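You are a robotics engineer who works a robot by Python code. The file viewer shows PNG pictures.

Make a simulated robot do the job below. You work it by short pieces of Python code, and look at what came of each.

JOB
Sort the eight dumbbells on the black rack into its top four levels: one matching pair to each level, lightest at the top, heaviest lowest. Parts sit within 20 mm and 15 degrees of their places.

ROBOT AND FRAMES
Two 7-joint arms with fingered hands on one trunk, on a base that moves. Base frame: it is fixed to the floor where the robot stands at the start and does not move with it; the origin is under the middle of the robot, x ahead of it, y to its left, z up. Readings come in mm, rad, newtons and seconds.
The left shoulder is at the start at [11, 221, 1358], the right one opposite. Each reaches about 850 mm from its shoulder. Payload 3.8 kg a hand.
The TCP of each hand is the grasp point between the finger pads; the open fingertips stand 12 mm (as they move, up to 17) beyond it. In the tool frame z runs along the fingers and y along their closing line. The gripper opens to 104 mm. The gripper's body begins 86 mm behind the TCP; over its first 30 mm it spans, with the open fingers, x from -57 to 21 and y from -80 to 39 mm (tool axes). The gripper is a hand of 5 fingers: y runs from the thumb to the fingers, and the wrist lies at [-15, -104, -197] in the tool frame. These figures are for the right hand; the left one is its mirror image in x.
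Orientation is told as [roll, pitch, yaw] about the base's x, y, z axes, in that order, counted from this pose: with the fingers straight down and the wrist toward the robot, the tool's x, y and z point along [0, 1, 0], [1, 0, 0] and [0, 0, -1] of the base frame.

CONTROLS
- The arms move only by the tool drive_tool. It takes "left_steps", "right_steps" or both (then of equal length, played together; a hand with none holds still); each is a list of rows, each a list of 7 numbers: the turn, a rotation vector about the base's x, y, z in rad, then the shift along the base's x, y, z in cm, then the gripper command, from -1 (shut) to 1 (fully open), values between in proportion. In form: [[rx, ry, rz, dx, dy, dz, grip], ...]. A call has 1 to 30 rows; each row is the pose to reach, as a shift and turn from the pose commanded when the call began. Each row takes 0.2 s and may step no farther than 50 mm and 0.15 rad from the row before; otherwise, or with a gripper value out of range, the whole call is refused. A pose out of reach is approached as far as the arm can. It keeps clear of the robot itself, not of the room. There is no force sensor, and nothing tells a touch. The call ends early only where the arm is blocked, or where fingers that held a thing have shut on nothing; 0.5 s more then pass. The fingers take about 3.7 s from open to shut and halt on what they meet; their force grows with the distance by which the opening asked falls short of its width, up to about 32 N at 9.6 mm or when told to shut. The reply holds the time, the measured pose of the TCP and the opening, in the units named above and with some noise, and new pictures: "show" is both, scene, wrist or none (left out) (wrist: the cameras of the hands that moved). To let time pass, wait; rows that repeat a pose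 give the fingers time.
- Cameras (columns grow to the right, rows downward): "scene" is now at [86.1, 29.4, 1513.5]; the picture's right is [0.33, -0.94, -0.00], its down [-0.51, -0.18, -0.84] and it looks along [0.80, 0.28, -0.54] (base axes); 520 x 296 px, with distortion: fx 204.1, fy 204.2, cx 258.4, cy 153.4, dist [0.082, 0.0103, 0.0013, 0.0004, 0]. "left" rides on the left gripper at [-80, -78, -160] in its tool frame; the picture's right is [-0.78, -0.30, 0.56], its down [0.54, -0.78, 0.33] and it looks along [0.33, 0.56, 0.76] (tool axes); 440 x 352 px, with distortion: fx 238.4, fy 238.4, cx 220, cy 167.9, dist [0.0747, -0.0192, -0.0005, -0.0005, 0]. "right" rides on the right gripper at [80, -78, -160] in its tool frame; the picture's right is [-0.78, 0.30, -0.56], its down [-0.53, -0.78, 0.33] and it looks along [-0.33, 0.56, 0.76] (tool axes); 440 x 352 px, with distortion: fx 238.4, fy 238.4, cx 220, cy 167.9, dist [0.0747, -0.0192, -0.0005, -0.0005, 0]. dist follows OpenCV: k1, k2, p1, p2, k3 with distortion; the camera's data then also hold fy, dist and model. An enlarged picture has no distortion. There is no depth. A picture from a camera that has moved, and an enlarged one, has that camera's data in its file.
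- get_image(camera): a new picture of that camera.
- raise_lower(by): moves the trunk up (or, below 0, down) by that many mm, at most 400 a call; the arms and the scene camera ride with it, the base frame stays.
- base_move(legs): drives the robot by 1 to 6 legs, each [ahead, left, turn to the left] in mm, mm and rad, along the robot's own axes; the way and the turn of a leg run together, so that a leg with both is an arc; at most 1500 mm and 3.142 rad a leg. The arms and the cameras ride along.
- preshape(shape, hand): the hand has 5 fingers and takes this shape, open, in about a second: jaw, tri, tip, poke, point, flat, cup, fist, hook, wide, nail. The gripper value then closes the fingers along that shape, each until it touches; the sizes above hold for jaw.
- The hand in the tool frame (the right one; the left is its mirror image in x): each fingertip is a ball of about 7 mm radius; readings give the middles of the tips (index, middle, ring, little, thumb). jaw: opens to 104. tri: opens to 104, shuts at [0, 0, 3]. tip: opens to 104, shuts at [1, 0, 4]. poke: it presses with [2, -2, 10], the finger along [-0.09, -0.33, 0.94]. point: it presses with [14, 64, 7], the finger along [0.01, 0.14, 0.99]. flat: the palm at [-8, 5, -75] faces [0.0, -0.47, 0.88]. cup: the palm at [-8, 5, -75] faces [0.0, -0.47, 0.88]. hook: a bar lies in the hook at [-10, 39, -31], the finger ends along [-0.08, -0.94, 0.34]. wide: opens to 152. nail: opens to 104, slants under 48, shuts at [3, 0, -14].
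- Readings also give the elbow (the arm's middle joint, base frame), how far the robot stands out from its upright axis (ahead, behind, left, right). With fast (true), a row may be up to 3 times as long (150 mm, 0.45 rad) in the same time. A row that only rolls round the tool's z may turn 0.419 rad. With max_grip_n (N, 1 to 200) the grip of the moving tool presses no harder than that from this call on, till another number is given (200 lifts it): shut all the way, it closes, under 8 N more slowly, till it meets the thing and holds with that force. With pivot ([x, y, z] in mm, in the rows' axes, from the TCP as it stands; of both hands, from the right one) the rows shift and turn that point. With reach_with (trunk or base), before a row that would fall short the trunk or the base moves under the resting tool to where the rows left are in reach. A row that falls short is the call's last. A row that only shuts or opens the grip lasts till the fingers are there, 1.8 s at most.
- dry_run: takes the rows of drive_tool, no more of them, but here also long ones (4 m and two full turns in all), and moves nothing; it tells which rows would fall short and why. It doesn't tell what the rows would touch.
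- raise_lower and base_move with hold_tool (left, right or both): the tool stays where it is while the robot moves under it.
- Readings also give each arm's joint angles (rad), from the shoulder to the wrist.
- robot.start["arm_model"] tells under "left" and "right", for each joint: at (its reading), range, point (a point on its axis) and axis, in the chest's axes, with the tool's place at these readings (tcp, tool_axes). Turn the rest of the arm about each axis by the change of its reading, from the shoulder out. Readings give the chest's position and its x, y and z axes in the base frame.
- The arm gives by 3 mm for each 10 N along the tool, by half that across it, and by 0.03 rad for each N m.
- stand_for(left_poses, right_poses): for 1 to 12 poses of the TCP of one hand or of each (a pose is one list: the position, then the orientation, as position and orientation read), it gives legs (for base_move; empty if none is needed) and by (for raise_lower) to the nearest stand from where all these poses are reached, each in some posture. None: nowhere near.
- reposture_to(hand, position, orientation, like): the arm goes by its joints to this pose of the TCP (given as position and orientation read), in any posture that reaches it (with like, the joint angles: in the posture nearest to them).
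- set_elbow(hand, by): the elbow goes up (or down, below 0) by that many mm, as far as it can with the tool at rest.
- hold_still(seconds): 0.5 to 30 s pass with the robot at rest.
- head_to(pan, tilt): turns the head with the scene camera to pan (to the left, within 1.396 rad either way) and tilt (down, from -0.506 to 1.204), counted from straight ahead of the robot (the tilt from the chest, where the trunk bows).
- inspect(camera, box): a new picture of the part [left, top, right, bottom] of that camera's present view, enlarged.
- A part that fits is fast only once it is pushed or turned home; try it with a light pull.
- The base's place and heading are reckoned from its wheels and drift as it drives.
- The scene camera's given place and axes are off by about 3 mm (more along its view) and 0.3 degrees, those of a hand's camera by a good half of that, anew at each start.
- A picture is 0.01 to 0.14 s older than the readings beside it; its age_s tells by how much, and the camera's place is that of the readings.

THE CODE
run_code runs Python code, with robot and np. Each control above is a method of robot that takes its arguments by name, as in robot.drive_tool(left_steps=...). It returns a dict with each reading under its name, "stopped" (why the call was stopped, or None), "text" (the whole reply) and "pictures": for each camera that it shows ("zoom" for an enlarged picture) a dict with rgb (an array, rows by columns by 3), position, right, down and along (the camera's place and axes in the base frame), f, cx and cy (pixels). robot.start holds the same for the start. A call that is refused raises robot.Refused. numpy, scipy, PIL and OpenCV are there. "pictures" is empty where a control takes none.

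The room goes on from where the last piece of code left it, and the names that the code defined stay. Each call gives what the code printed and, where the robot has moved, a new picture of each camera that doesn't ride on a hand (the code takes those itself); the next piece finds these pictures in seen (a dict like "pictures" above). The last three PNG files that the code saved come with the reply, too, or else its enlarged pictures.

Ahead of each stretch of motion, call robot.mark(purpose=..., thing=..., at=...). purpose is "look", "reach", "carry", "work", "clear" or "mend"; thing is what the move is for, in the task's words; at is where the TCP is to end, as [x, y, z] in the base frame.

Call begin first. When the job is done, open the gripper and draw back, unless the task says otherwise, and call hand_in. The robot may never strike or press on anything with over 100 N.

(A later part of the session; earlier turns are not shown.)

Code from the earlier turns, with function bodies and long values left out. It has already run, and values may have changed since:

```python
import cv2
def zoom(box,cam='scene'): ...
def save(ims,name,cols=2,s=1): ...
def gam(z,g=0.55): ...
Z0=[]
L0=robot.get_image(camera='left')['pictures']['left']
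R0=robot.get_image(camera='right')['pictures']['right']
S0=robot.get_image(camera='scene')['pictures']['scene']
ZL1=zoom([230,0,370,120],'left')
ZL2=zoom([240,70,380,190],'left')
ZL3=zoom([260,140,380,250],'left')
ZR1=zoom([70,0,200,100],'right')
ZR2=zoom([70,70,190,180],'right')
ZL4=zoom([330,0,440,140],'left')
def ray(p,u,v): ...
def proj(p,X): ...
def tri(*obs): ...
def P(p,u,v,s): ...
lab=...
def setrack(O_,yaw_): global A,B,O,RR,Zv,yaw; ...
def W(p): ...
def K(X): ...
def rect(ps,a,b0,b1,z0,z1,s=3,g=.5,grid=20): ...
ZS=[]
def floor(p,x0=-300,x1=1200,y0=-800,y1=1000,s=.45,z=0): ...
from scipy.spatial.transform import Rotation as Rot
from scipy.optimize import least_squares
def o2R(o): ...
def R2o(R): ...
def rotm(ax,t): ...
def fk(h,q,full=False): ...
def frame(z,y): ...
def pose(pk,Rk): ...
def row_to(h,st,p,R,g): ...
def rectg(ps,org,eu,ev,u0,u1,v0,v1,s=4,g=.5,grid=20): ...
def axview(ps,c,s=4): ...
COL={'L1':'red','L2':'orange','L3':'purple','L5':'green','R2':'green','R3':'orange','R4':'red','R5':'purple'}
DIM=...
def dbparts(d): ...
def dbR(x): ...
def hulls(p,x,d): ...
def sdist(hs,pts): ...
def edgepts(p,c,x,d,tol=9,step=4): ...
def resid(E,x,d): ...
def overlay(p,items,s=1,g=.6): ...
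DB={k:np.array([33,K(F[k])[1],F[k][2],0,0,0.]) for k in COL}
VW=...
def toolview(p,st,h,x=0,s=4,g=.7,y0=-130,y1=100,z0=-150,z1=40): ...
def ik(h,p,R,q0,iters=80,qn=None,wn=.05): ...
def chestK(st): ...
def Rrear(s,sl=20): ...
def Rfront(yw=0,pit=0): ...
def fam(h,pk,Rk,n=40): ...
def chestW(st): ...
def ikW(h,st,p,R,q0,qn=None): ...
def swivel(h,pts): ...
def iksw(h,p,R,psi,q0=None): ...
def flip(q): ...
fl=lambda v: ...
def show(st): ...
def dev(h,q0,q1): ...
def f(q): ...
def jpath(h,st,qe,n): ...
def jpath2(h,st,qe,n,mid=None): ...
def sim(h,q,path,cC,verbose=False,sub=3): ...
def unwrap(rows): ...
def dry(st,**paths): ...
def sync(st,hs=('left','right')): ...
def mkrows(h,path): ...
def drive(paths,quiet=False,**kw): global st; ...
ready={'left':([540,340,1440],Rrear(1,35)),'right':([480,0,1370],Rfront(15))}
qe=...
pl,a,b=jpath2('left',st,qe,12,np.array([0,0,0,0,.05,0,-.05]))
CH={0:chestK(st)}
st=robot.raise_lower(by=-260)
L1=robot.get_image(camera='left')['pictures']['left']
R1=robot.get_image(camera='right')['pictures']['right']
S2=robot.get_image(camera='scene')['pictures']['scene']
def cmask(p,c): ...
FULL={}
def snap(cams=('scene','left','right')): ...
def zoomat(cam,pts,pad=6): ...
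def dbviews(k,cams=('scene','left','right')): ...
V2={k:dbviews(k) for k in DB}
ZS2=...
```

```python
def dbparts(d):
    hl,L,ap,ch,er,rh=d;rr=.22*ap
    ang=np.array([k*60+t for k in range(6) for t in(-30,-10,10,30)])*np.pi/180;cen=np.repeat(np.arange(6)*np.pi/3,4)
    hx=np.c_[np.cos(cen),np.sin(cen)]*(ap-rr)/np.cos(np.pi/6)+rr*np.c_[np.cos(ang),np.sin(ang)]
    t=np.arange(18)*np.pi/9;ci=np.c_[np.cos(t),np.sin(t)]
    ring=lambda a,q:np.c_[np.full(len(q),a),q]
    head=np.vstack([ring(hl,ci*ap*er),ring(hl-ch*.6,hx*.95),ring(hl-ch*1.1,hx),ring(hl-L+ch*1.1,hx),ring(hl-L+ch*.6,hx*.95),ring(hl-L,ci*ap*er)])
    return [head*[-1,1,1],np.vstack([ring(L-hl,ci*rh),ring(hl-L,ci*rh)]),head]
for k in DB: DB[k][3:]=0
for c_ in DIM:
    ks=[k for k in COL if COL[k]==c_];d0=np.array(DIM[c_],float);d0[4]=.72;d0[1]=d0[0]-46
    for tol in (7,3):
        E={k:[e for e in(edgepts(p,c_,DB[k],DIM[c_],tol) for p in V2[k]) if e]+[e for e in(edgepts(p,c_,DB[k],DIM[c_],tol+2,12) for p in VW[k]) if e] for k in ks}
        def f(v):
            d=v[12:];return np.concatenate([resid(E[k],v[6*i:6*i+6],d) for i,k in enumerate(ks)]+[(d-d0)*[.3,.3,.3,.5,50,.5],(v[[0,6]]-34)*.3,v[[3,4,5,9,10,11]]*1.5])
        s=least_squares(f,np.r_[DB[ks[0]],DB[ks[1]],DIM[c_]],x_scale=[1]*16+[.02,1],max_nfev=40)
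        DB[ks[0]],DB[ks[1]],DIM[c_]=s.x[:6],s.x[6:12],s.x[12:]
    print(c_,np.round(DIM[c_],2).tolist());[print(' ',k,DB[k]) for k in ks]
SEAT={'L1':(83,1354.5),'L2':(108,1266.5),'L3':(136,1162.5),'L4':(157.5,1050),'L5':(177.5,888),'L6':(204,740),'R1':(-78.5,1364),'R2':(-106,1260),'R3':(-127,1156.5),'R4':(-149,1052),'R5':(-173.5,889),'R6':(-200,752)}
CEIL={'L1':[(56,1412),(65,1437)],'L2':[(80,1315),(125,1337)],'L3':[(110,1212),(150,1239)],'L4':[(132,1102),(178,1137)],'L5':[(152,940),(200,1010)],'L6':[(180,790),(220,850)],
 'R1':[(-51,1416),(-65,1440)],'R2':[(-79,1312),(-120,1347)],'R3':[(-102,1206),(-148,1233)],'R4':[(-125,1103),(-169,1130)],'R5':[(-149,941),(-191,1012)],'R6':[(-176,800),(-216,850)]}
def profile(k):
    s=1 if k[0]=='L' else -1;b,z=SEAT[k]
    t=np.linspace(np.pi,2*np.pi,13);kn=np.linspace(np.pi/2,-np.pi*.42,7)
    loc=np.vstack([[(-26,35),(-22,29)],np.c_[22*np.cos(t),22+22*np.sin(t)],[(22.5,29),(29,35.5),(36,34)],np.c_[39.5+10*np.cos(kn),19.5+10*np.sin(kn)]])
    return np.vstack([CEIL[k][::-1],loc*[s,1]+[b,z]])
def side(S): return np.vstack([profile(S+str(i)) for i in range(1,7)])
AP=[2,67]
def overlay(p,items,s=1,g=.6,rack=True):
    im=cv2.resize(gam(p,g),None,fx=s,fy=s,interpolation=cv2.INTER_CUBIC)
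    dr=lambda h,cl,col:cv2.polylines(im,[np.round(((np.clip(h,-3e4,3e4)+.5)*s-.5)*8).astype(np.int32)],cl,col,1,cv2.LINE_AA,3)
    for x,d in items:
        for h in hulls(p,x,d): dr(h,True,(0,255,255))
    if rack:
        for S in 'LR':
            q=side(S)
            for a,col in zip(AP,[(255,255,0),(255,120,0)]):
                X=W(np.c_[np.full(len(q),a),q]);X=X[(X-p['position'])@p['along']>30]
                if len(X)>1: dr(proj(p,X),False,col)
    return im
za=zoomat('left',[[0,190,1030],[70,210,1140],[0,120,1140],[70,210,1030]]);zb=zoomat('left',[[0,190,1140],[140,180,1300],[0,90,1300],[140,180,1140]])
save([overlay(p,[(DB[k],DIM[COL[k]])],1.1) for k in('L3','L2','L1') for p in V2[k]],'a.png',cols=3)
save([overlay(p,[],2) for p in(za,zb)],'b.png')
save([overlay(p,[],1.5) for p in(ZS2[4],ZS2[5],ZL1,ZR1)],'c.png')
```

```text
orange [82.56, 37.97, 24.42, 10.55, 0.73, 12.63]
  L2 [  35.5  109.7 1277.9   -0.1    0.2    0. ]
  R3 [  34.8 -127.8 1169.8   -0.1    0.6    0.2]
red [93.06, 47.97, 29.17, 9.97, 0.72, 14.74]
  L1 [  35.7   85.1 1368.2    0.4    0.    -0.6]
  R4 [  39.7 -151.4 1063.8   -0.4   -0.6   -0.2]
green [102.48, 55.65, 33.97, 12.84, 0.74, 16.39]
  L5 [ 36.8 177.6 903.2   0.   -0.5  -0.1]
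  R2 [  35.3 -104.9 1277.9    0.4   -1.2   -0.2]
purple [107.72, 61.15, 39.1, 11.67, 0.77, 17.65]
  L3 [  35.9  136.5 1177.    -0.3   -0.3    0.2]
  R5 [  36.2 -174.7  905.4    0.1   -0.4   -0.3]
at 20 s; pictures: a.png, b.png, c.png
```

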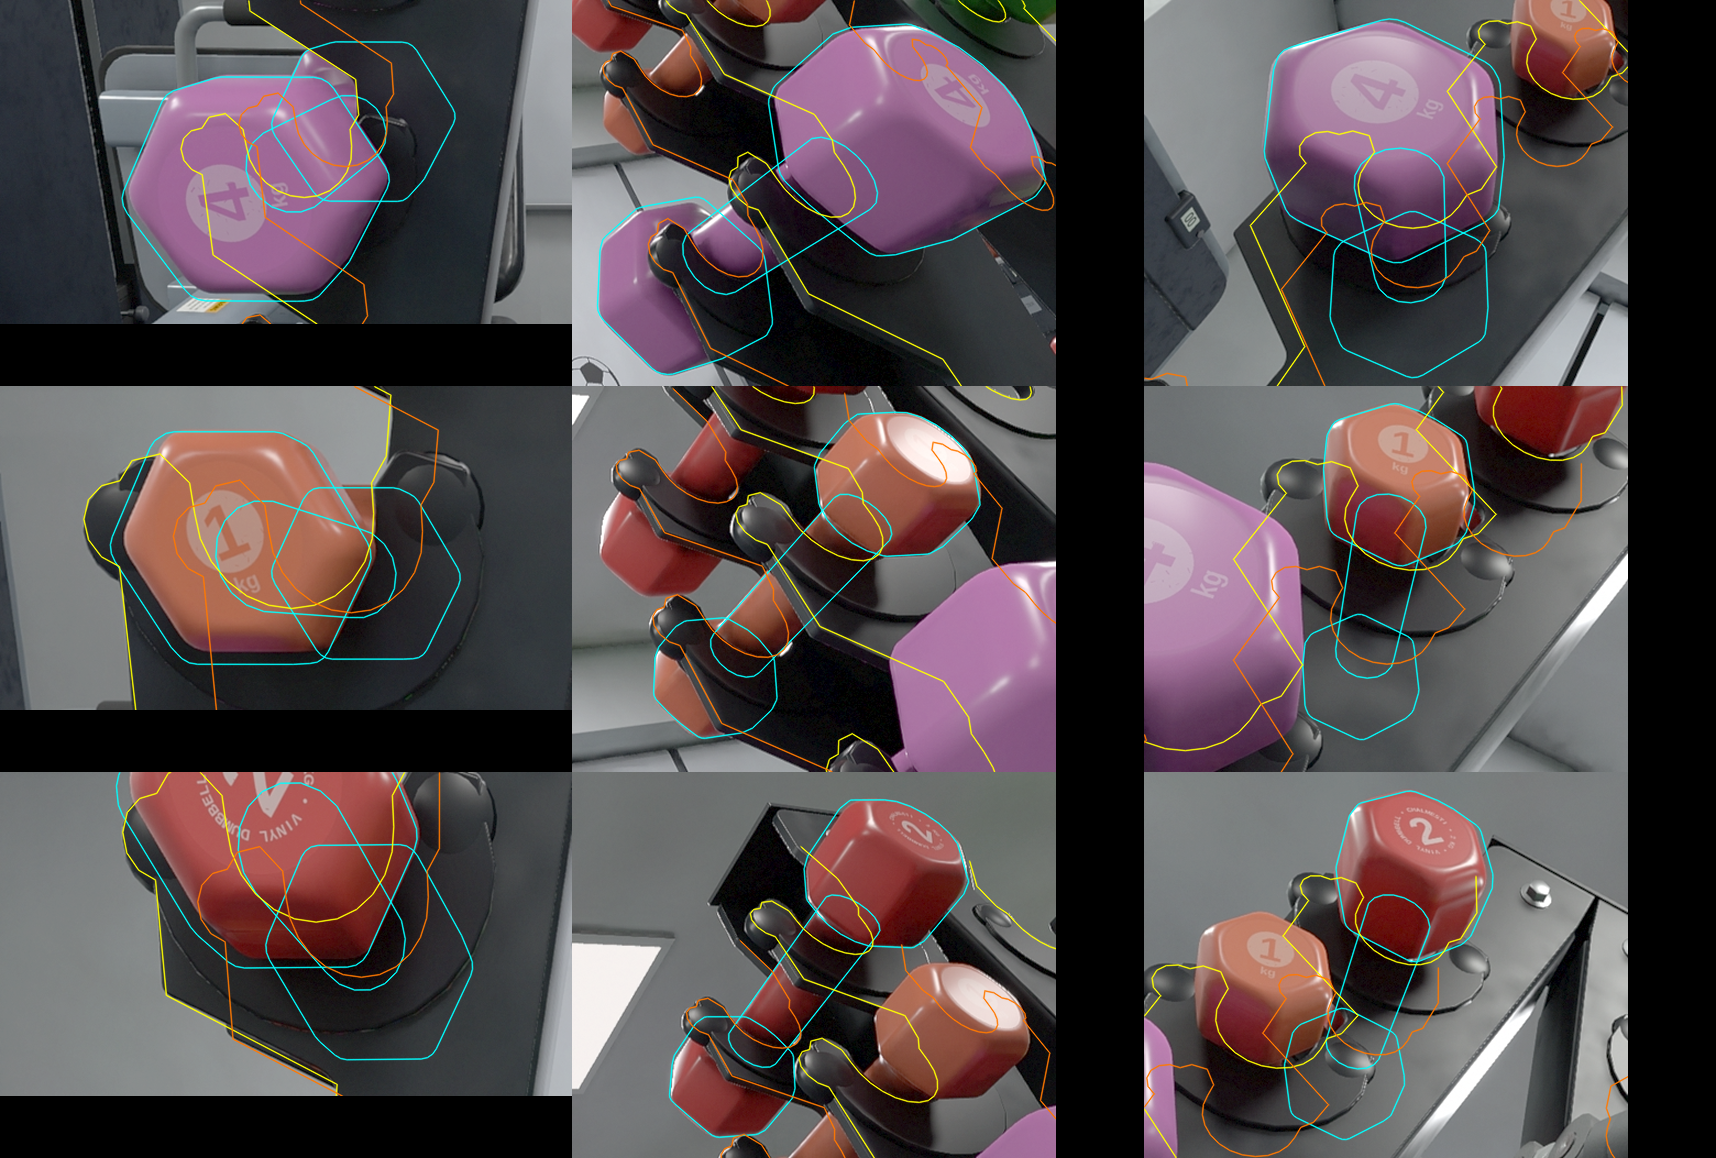

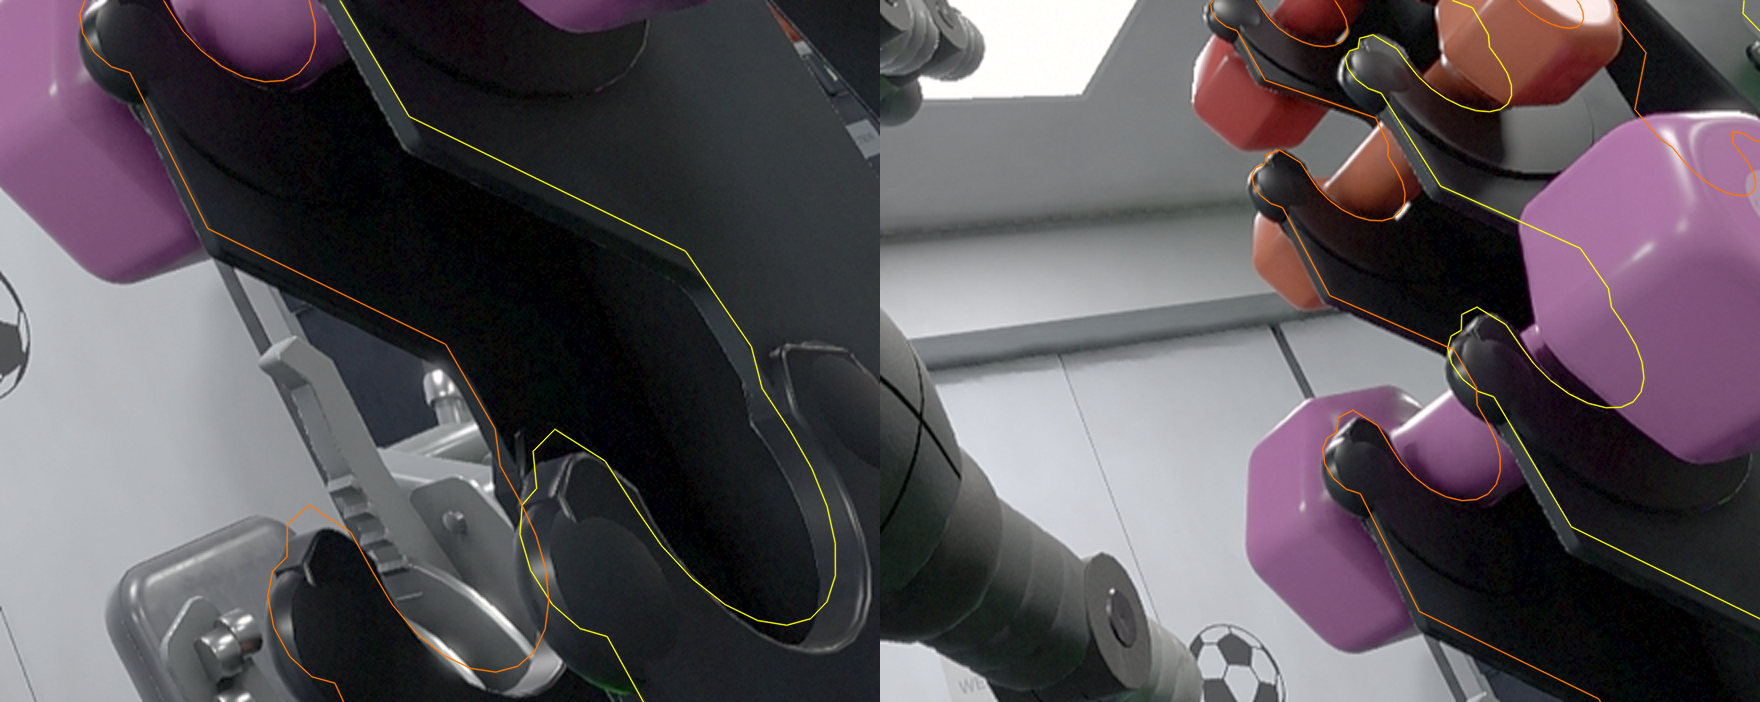

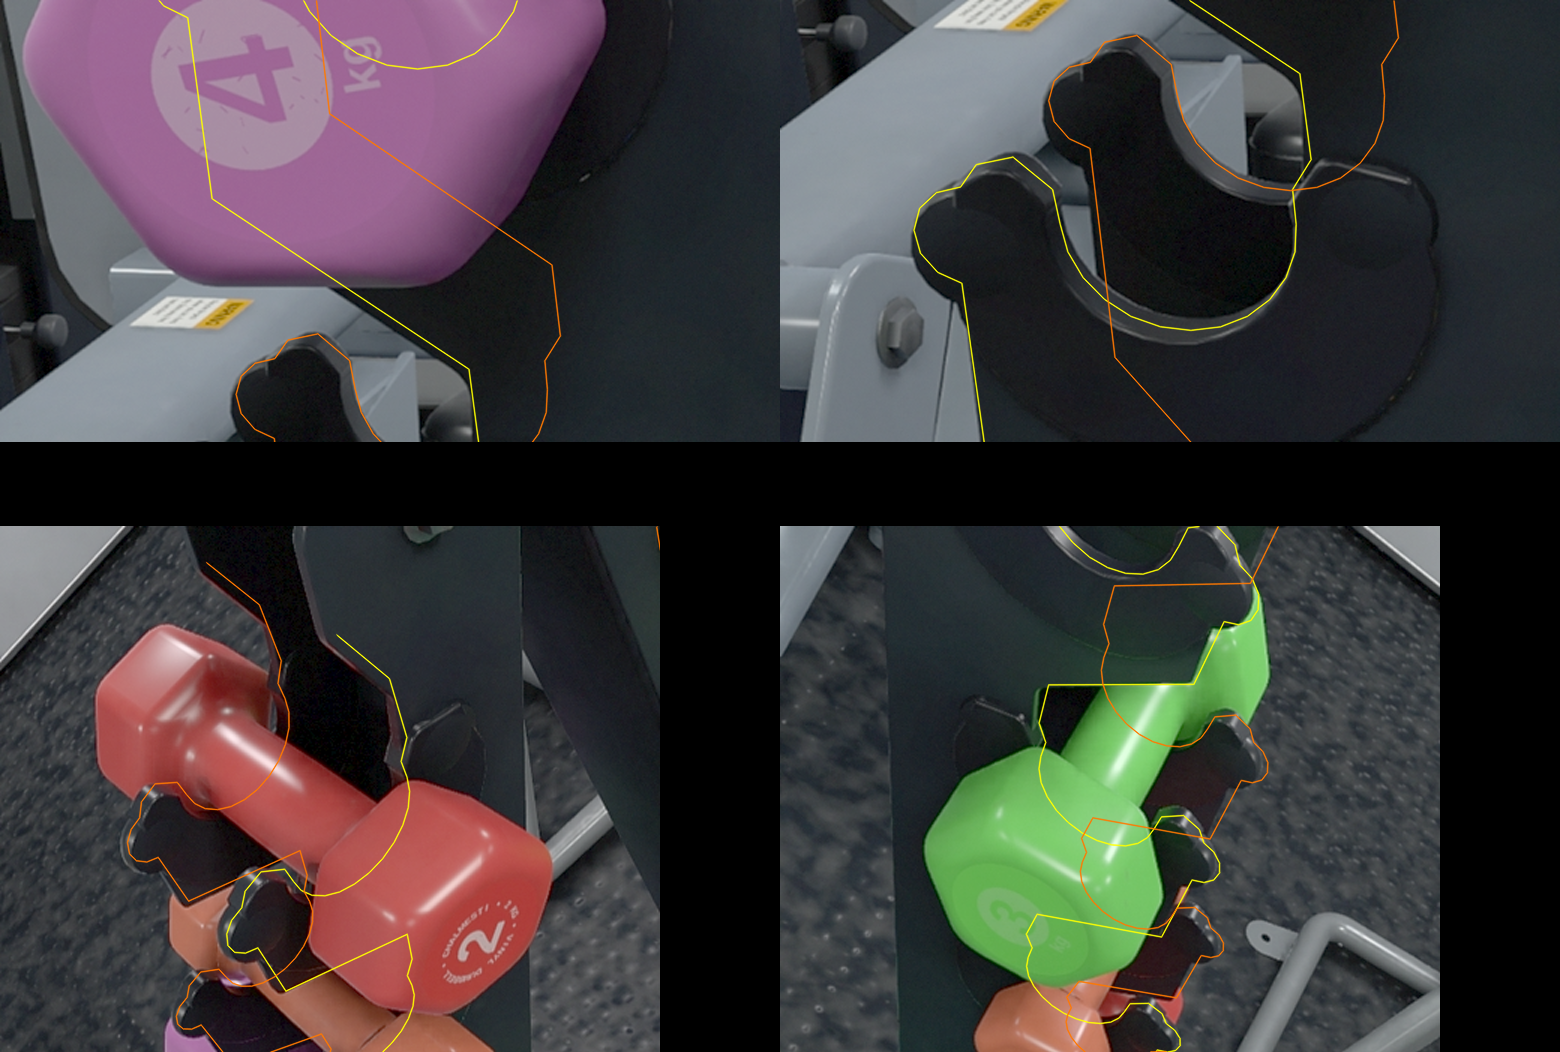

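```python
for z in Z0+ZS+[S0]: z['cam']='scene';z['old']=1
for z in (ZL1,ZL2,ZL3,ZL4,L0): z['cam']='left';z['old']=1
for z in (ZR1,ZR2,R0): z['cam']='right';z['old']=1
def patch(p,c3,r,s=6):
    im=rect([p],c3[0],c3[1]-r,c3[1]+r,c3[2]-r,c3[2]+r,s,1,0).astype(np.float32)
    v=im.min(2)/(im.max(2)+5);v=cv2.GaussianBlur(v,(0,0),2)-cv2.GaussianBlur(v,(0,0),12)
    return v,im.astype(np.uint8)
OBS={};tiles=[]
for k in DB:
    c3=DB[k][:3]-[DIM[COL[k]][0],0,0];r=round(DIM[COL[k]][2]*.5)
    ref=V2[k][0];T,im=patch(ref,c3,r+8);T=T[48:-48,48:-48];OBS['lab'+k]=[]
    for p in V2[k]+[o[0] for o in lab[k]]:
        v,im=patch(p,c3,r+8);m=cv2.matchTemplate(v,T,cv2.TM_CCOEFF_NORMED);_,sc,_,(x,y)=cv2.minMaxLoc(m)
        d=np.array([0,-(x-48)/6,-(y-48)/6]);print(k,p['cam'],p.get('old',0),round(sc,2),d[1:],end=' | ')
        if sc>.6: OBS['lab'+k].append((p,*proj(p,W(c3+d))[0]))
    print()
cor={'cL1':(125,1337),'cL2':(150,1239),'cL3':(178,1136),'cR1':(-120.5,1347),'cR2':(-148,1233),'cR3':(-169,1130),'capL':(63,1474),'capR':(-63,1474)}
CV={k:[z for z in(zoomat(cam,[[0,b-14,z_-14],[0,b+14,z_+14],[0,b-14,z_+14],[0,b+14,z_-14]],20) for cam in('scene','left','right'))] for k,(b,z_) in cor.items()}
oldv={'cL1':[Z0[0],ZL1],'cL2':[Z0[2],ZL2],'cL3':[Z0[4],ZL2],'cR1':[Z0[1],ZR1],'cR2':[Z0[3],ZR1],'cR3':[Z0[5],ZR2],'capL':[ZS[0],None],'capR':[ZS[1],None]}
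tiles=[]
for k,(b,z_) in cor.items():
    CV[k]+=oldv[k]
    for p in CV[k]:
        im=rect([p] if p else [],0,b-15,b+15,z_-15,z_+15,8,.45,0).copy()
        for i in range(-3,4):
            for j in range(-3,4): cv2.circle(im,(120+40*i,120+40*j),2 if i==j==0 else 1,(255,255,0),-1)
        cv2.putText(im,k,(2,14),0,.5,(255,0,0),1);tiles.append(im[:240,:240])
save(tiles[:20],'a.png',cols=5);save(tiles[20:],'b.png',cols=5)
```

```text
L1 scene 0 1.0 [0. 0.] | L1 left 0 0.59 [ 2.  -1.7] | L1 right 0 0.61 [ 3.2 -2.5] | L1 scene 1 0.63 [-0.8  0.7] | L1 left 1 0.63 [2.2 0.5] | 
L2 scene 0 1.0 [0. 0.] | L2 left 0 0.27 [-4.5  4.7] | L2 right 0 0.96 [ 2.8 -3.2] | L2 scene 1 0.99 [-0.8  0.7] | L2 left 1 0.92 [2.  2.2] | 
L3 scene 0 1.0 [0. 0.] | L3 left 0 0.98 [ 0.7 -2.2] | L3 right 0 0.97 [ 2.3 -3.2] | L3 scene 1 0.99 [-0.8  0.3] | L3 left 1 0.89 [1.2 3.2] | 
L5 scene 0 1.0 [0. 0.] | L5 scene 1 0.94 [-1.   0.2] | L5 left 1 0.16 [ 7.3 -6.8] | 
R2 scene 0 1.0 [0. 0.] | R2 left 0 0.22 [-4.3 -6.8] | R2 right 0 0.11 [-3.7 -4.5] | R2 scene 1 0.98 [-1.7  2.2] | R2 right 1 0.97 [0.5 2. ] | 
R3 scene 0 1.0 [0. 0.] | R3 left 0 0.0 [8. 8.] | R3 right 0 0.2 [-4.5  1.8] | R3 scene 1 0.96 [-1.7  1. ] | R3 right 1 0.91 [1.  0.3] | 
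R4 scene 0 1.0 [0. 0.] | R4 left 0 0.0 [8. 8.] | R4 right 0 0.81 [ 0.2 -0.2] | R4 scene 1 0.99 [-0.7 -0.7] | R4 right 1 0.92 [ 2.5 -6.2] | 
R5 scene 0 1.0 [0. 0.] | R5 scene 1 0.98 [-2.  -0.5] | R5 right 1 0.86 [ 0.  -1.3] |
at 20 s; pictures: a.png, b.png
```

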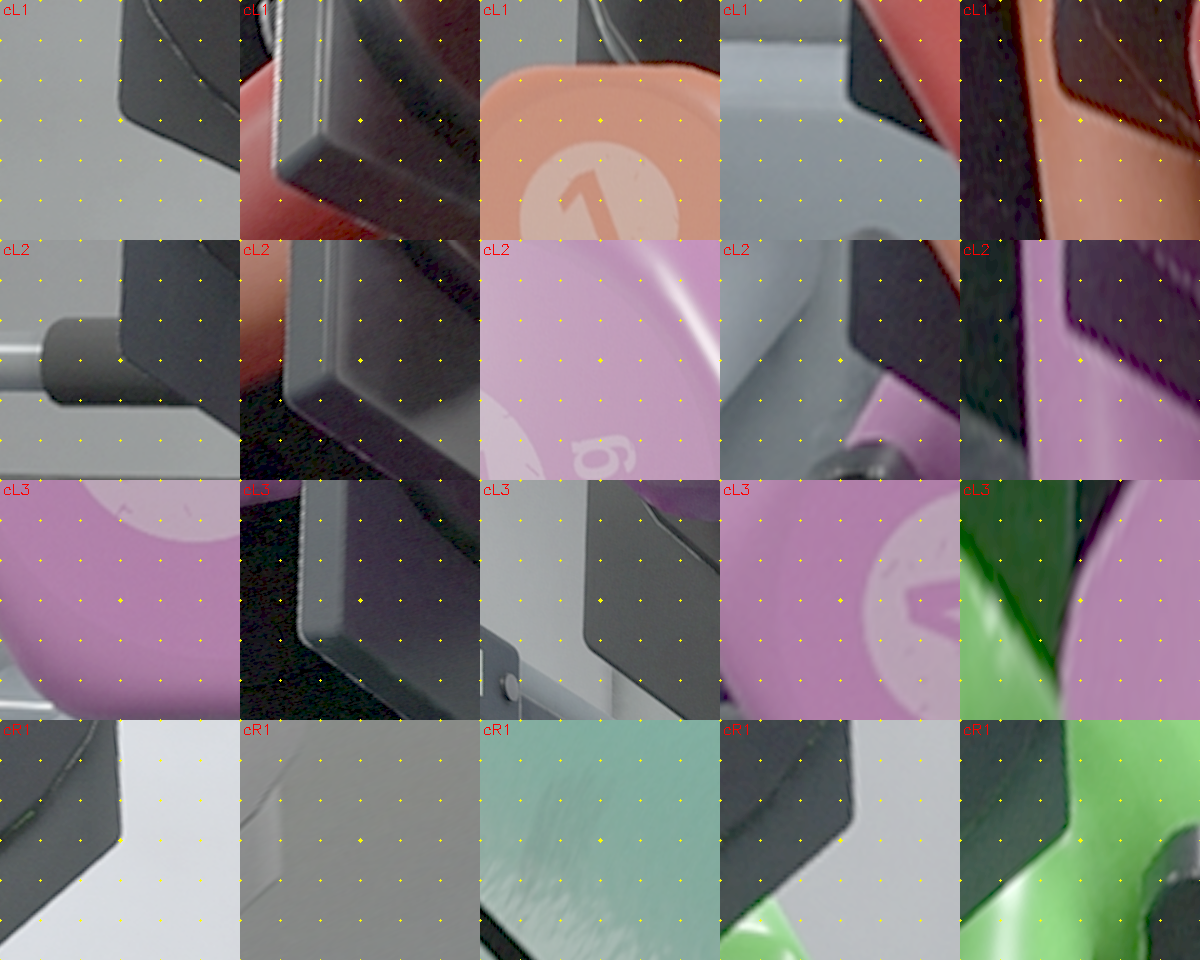

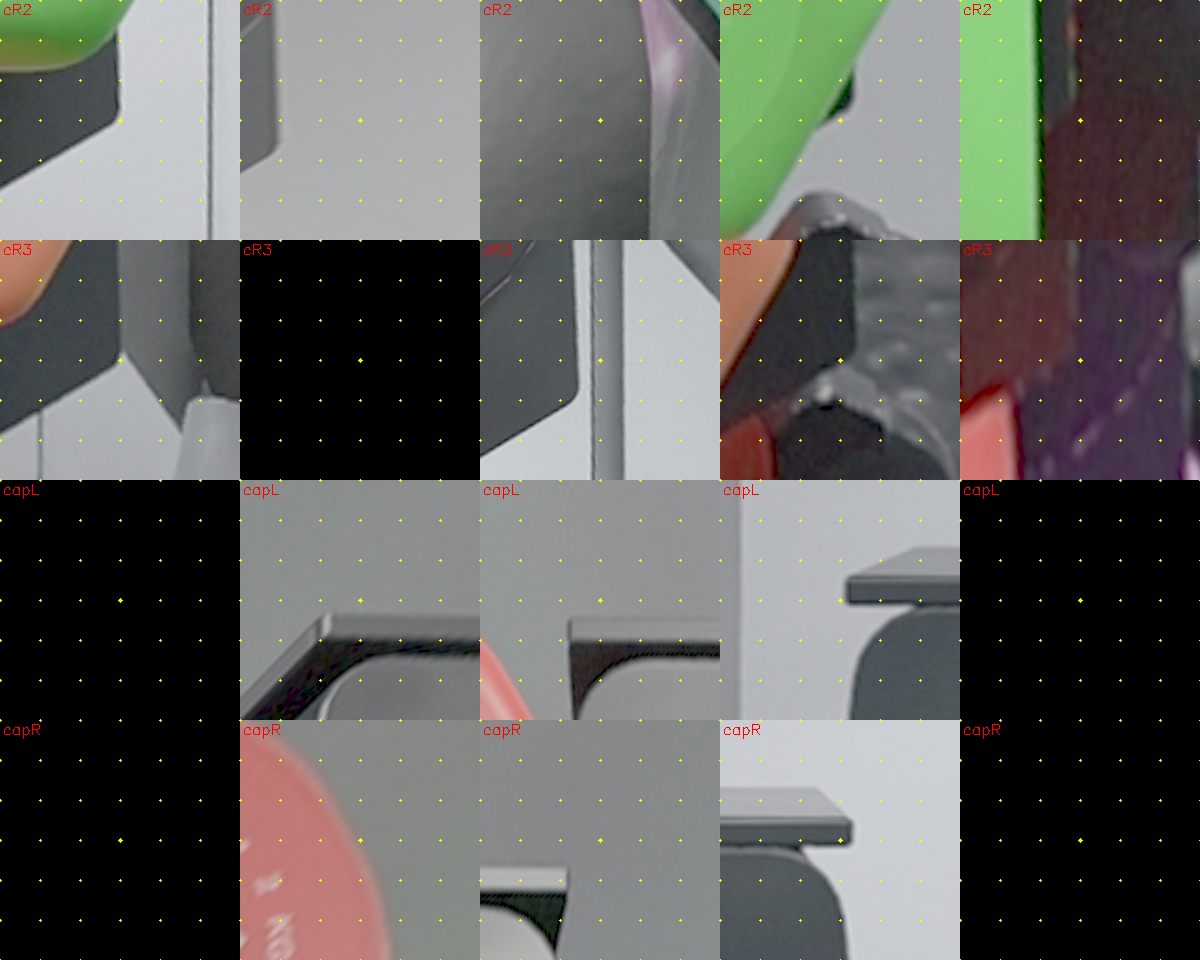

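```python
pk={'cL1':{0:(119,112),1:(82,134),3:(128,103),4:(98,92)},'cL2':{0:(120,117),1:(94,138),3:(129,106),4:(105,83)},'cL3':{1:(102,157),2:(104,165)},
'cR1':{0:(122,120),3:(134,104),4:(109,108)},'cR2':{0:(120,120),3:(134,107)},'cR3':{0:(120,121),2:(99,160),3:(136,115)},'capL':{1:(84,160),2:(90,161),3:(126,123)},'capR':{2:(88,171),3:(132,124)}}
for k,d in pk.items():
    OBS[k]=[(CV[k][i],*proj(CV[k][i],W([0,cor[k][0]-(x-120)/8,cor[k][1]-(y-120)/8]))[0]) for i,(x,y) in d.items()]
names=list(OBS);cams=['scene','left','right']
def corr(p,cv,dr):
    M=np.stack([p['right'],p['down'],p['along']],1);v=cv[cams.index(p['cam'])]
    pos=p['position']+M@v[:3];M=M@Rot.from_rotvec(v[3:]*1e-3).as_matrix()
    if p.get('old'):
        Rz=Rot.from_euler('z',dr[2]*1e-3).as_matrix();pos=Rz@pos+[dr[0],dr[1],0];M=Rz@M
    q=dict(p);q.update(position=pos,right=M[:,0],down=M[:,1],along=M[:,2]);return q
def f(v,vb=False):
    cv=v[:18].reshape(3,6);dr=v[18:21];X=v[21:].reshape(-1,3);r=[]
    for k,x in zip(names,X):
        for p,u,w in OBS[k]:
            q=corr(p,cv,dr);dep=(W(x)-q['position'])@q['along'];e=(proj(q,W(x))[0]-[u,w])*dep/q['f'];r.append(e/.5)
            if vb and np.abs(e).max()>.7: print(k,p['cam'],p.get('old'),e)
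    r.append((cv/np.array([[3,3,5,5,5,5],[1.7,1.7,3,3,3,3],[1.7,1.7,3,3,3,3]])).ravel());r.append(dr/[2,2,3])
    return np.concatenate(r)
s=least_squares(f,np.r_[np.zeros(21),np.concatenate([K(tri(*OBS[k])[0]) for k in names])],loss='soft_l1');f(s.x,True)
CVc=s.x[:18].reshape(3,6);DRc=s.x[18:21];print(CVc,DRc)
XP=dict(zip(names,s.x[21:].reshape(-1,3)))
for k in XP: print(k,XP[k],cor.get(k,''))
```

```text
[[ 1.2  2.9 -0.1  0.9 -3.9 -3.7]
 [-0.1  0.3 -0.6 -0.6  0.9  1.2]
 [ 0.8  1.1  0.3  0.3  1.4  3.5]] [-0.1 -1.8  2.6]
labL1 [ -57.1   86.3 1366.1] 
labL2 [ -46.3  110.9 1275.4] 
labL3 [ -71.7  137.4 1173.9] 
labL5 [-63.7 179.1 896.5] 
labR2 [ -63.  -105.9 1276.1] 
labR3 [ -44.6 -128.7 1166.9] 
labR4 [ -55.  -150.6 1062.6] 
labR5 [ -68.6 -176.6  900.3] 
cL1 [   1.8  127.1 1336.1] (125, 1337)
cL2 [   1.7  151.8 1236.8] (150, 1239)
cL3 [   1.1  179.1 1130.8] (178, 1136)
cR1 [   4.2 -121.1 1346. ] (-120.5, 1347)
cR2 [   4.7 -149.1 1230.7] (-148, 1233)
cR3 [   5.3 -170.8 1125.8] (-169, 1130)
capL [   1.7   64.5 1471.4] (63, 1474)
capR [   3.   -62.6 1471.6] (-63, 1474)
at 20 s; pictures: none, as the robot has not moved
```

```python
S2['cam']='scene'
uvS={k:proj(S2,W([0,*SEAT[k]]))[0] for k in SEAT};uvC={k:proj(S2,W([[0,*q] for q in CEIL[k]])) for k in CEIL}
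XPw={k:W(v) for k,v in XP.items()}
setrack(W([3.1,0,0]),0.159)
def cal(p,cam=None):
    if p is None or p.get('done'): return p
    if cam: p['cam']=cam
    q=corr(p,CVc,DRc);q['done']=1;return q
def zoom(box,cam='scene'): return cal(robot.inspect(camera=cam,box=box)['pictures']['zoom'],cam)
def snap(cams=('scene','left','right')):
    for cam in cams: FULL[cam]=cal(robot.get_image(camera=cam)['pictures'][cam],cam)
def onplane(p,u,v,a=0):
    o,d=ray(p,u,v);o=K(o);d=d@RR;return o+d*(a-o[0])/d[0]
S2c=cal(S2)
for k in SEAT:
    SEAT[k]=tuple(onplane(S2c,*uvS[k])[1:]);CEIL[k]=[tuple(onplane(S2c,*q)[1:]) for q in uvC[k]]
XP={k:K(v) for k,v in XPw.items()}
CEIL['L4'][1]=tuple(XP['cL3'][1:])
V2={k:[cal(p) for p in v] for k,v in V2.items()};VW={k:[cal(p) for p in v] for k,v in VW.items()}
for k in DB: DB[k][:3]=XP['lab'+k]+[DIM[COL[k]][0],0,0];DB[k][3:]=0
for c_ in DIM:
    ks=[k for k in COL if COL[k]==c_];d0=np.array(DIM[c_],float)
    for tol in (4,2):
        E={k:[e for e in(edgepts(p,c_,DB[k],DIM[c_],tol) for p in V2[k]) if e]+[e for e in(edgepts(p,c_,DB[k],DIM[c_],tol,6) for p in VW[k]) if e] for k in ks}
        def f(v):
            d=v[12:];return np.concatenate([resid(E[k],v[6*i:6*i+6],d) for i,k in enumerate(ks)]+[(d-d0)*[.3,.3,.3,.5,50,.5],v[[3,4,5,9,10,11]]*1.5]+[(v[6*i:6*i+3]-[d[0],0,0]-XP['lab'+k])*3 for i,k in enumerate(ks)])
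        s=least_squares(f,np.r_[DB[ks[0]],DB[ks[1]],DIM[c_]],x_scale=[1]*16+[.02,1],max_nfev=40)
        DB[ks[0]],DB[ks[1]],DIM[c_]=s.x[:6],s.x[6:12],s.x[12:]
    print(c_,np.round(DIM[c_],2).tolist());[print(' ',k,DB[k],'seat',np.array(SEAT[k])) for k in ks]
for k in SEAT: print(k,np.array(SEAT[k]),np.array(CEIL[k]).ravel())
AP=[0,63]
save([overlay(p,[(DB[k],DIM[COL[k]])],1.1) for k in('L3','L2','L1') for p in V2[k]],'a.png',cols=3)
save([overlay(cal(p),[],2) for p in(za,zb)],'b.png')
```

```text
orange [81.08, 38.76, 22.99, 7.96, 0.77, 12.48]
  L2 [  32.   110.5 1276.5    1.2    0.5   -0.1] seat [ 109.8 1264. ]
  R3 [  32.1 -128.4 1166.5   -0.4   -0.     0.1] seat [-127.8 1153.3]
red [93.32, 48.27, 27.83, 8.81, 0.75, 14.75]
  L1 [  33.4   84.6 1367.2    0.2    0.1   -0.1] seat [  84.8 1352.9]
  R4 [  33.9 -150.4 1062.5   -0.3    0.3    0.1] seat [-150.3 1047.7]
green [99.94, 53.29, 33.74, 10.89, 0.78, 16.48]
  L5 [ 34.4 179.4 896.7   0.4   0.8  -0.3] seat [178.8 882.5]
  R2 [  33.1 -105.3 1275.3    0.4   -1.3   -0.3] seat [-106.4 1257.9]
purple [106.63, 58.65, 38.19, 11.58, 0.79, 16.68]
  L3 [  33.1  137.4 1175.1    0.3    0.4   -0.3] seat [ 137.7 1159. ]
  R5 [  33.2 -175.9  900.4   -0.    -0.1    0.2] seat [-175.4  883. ]
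L1 [  84.8 1352.9] [  57.7 1411.    66.8 1436.2]
L2 [ 109.8 1264. ] [  81.6 1313.   127.1 1335.1]
L3 [ 137.7 1159. ] [ 111.6 1209.   152.  1236.1]
L4 [ 159.1 1045.6] [ 133.5 1098.1  179.1 1130.8]
L5 [178.8 882.5] [ 153.2  934.8  201.7 1005.4]
L6 [205.  733.7] [181.  783.9 221.4 844.3]
R1 [ -78.3 1363. ] [ -50.4 1415.5  -64.5 1439.8]
R2 [-106.4 1257.9] [ -78.9 1310.4 -120.4 1345.9]
R3 [-127.8 1153.3] [-102.4 1203.3 -148.9 1230.7]
R4 [-150.3 1047.7] [-125.9 1099.2 -170.4 1126.6]
R5 [-175.4  883. ] [-150.5  935.6 -192.9 1007.3]
R6 [-202.5  744.6] [-178.1  793.1 -218.6  843.5]
at 20 s; pictures: a.png, b.png
```

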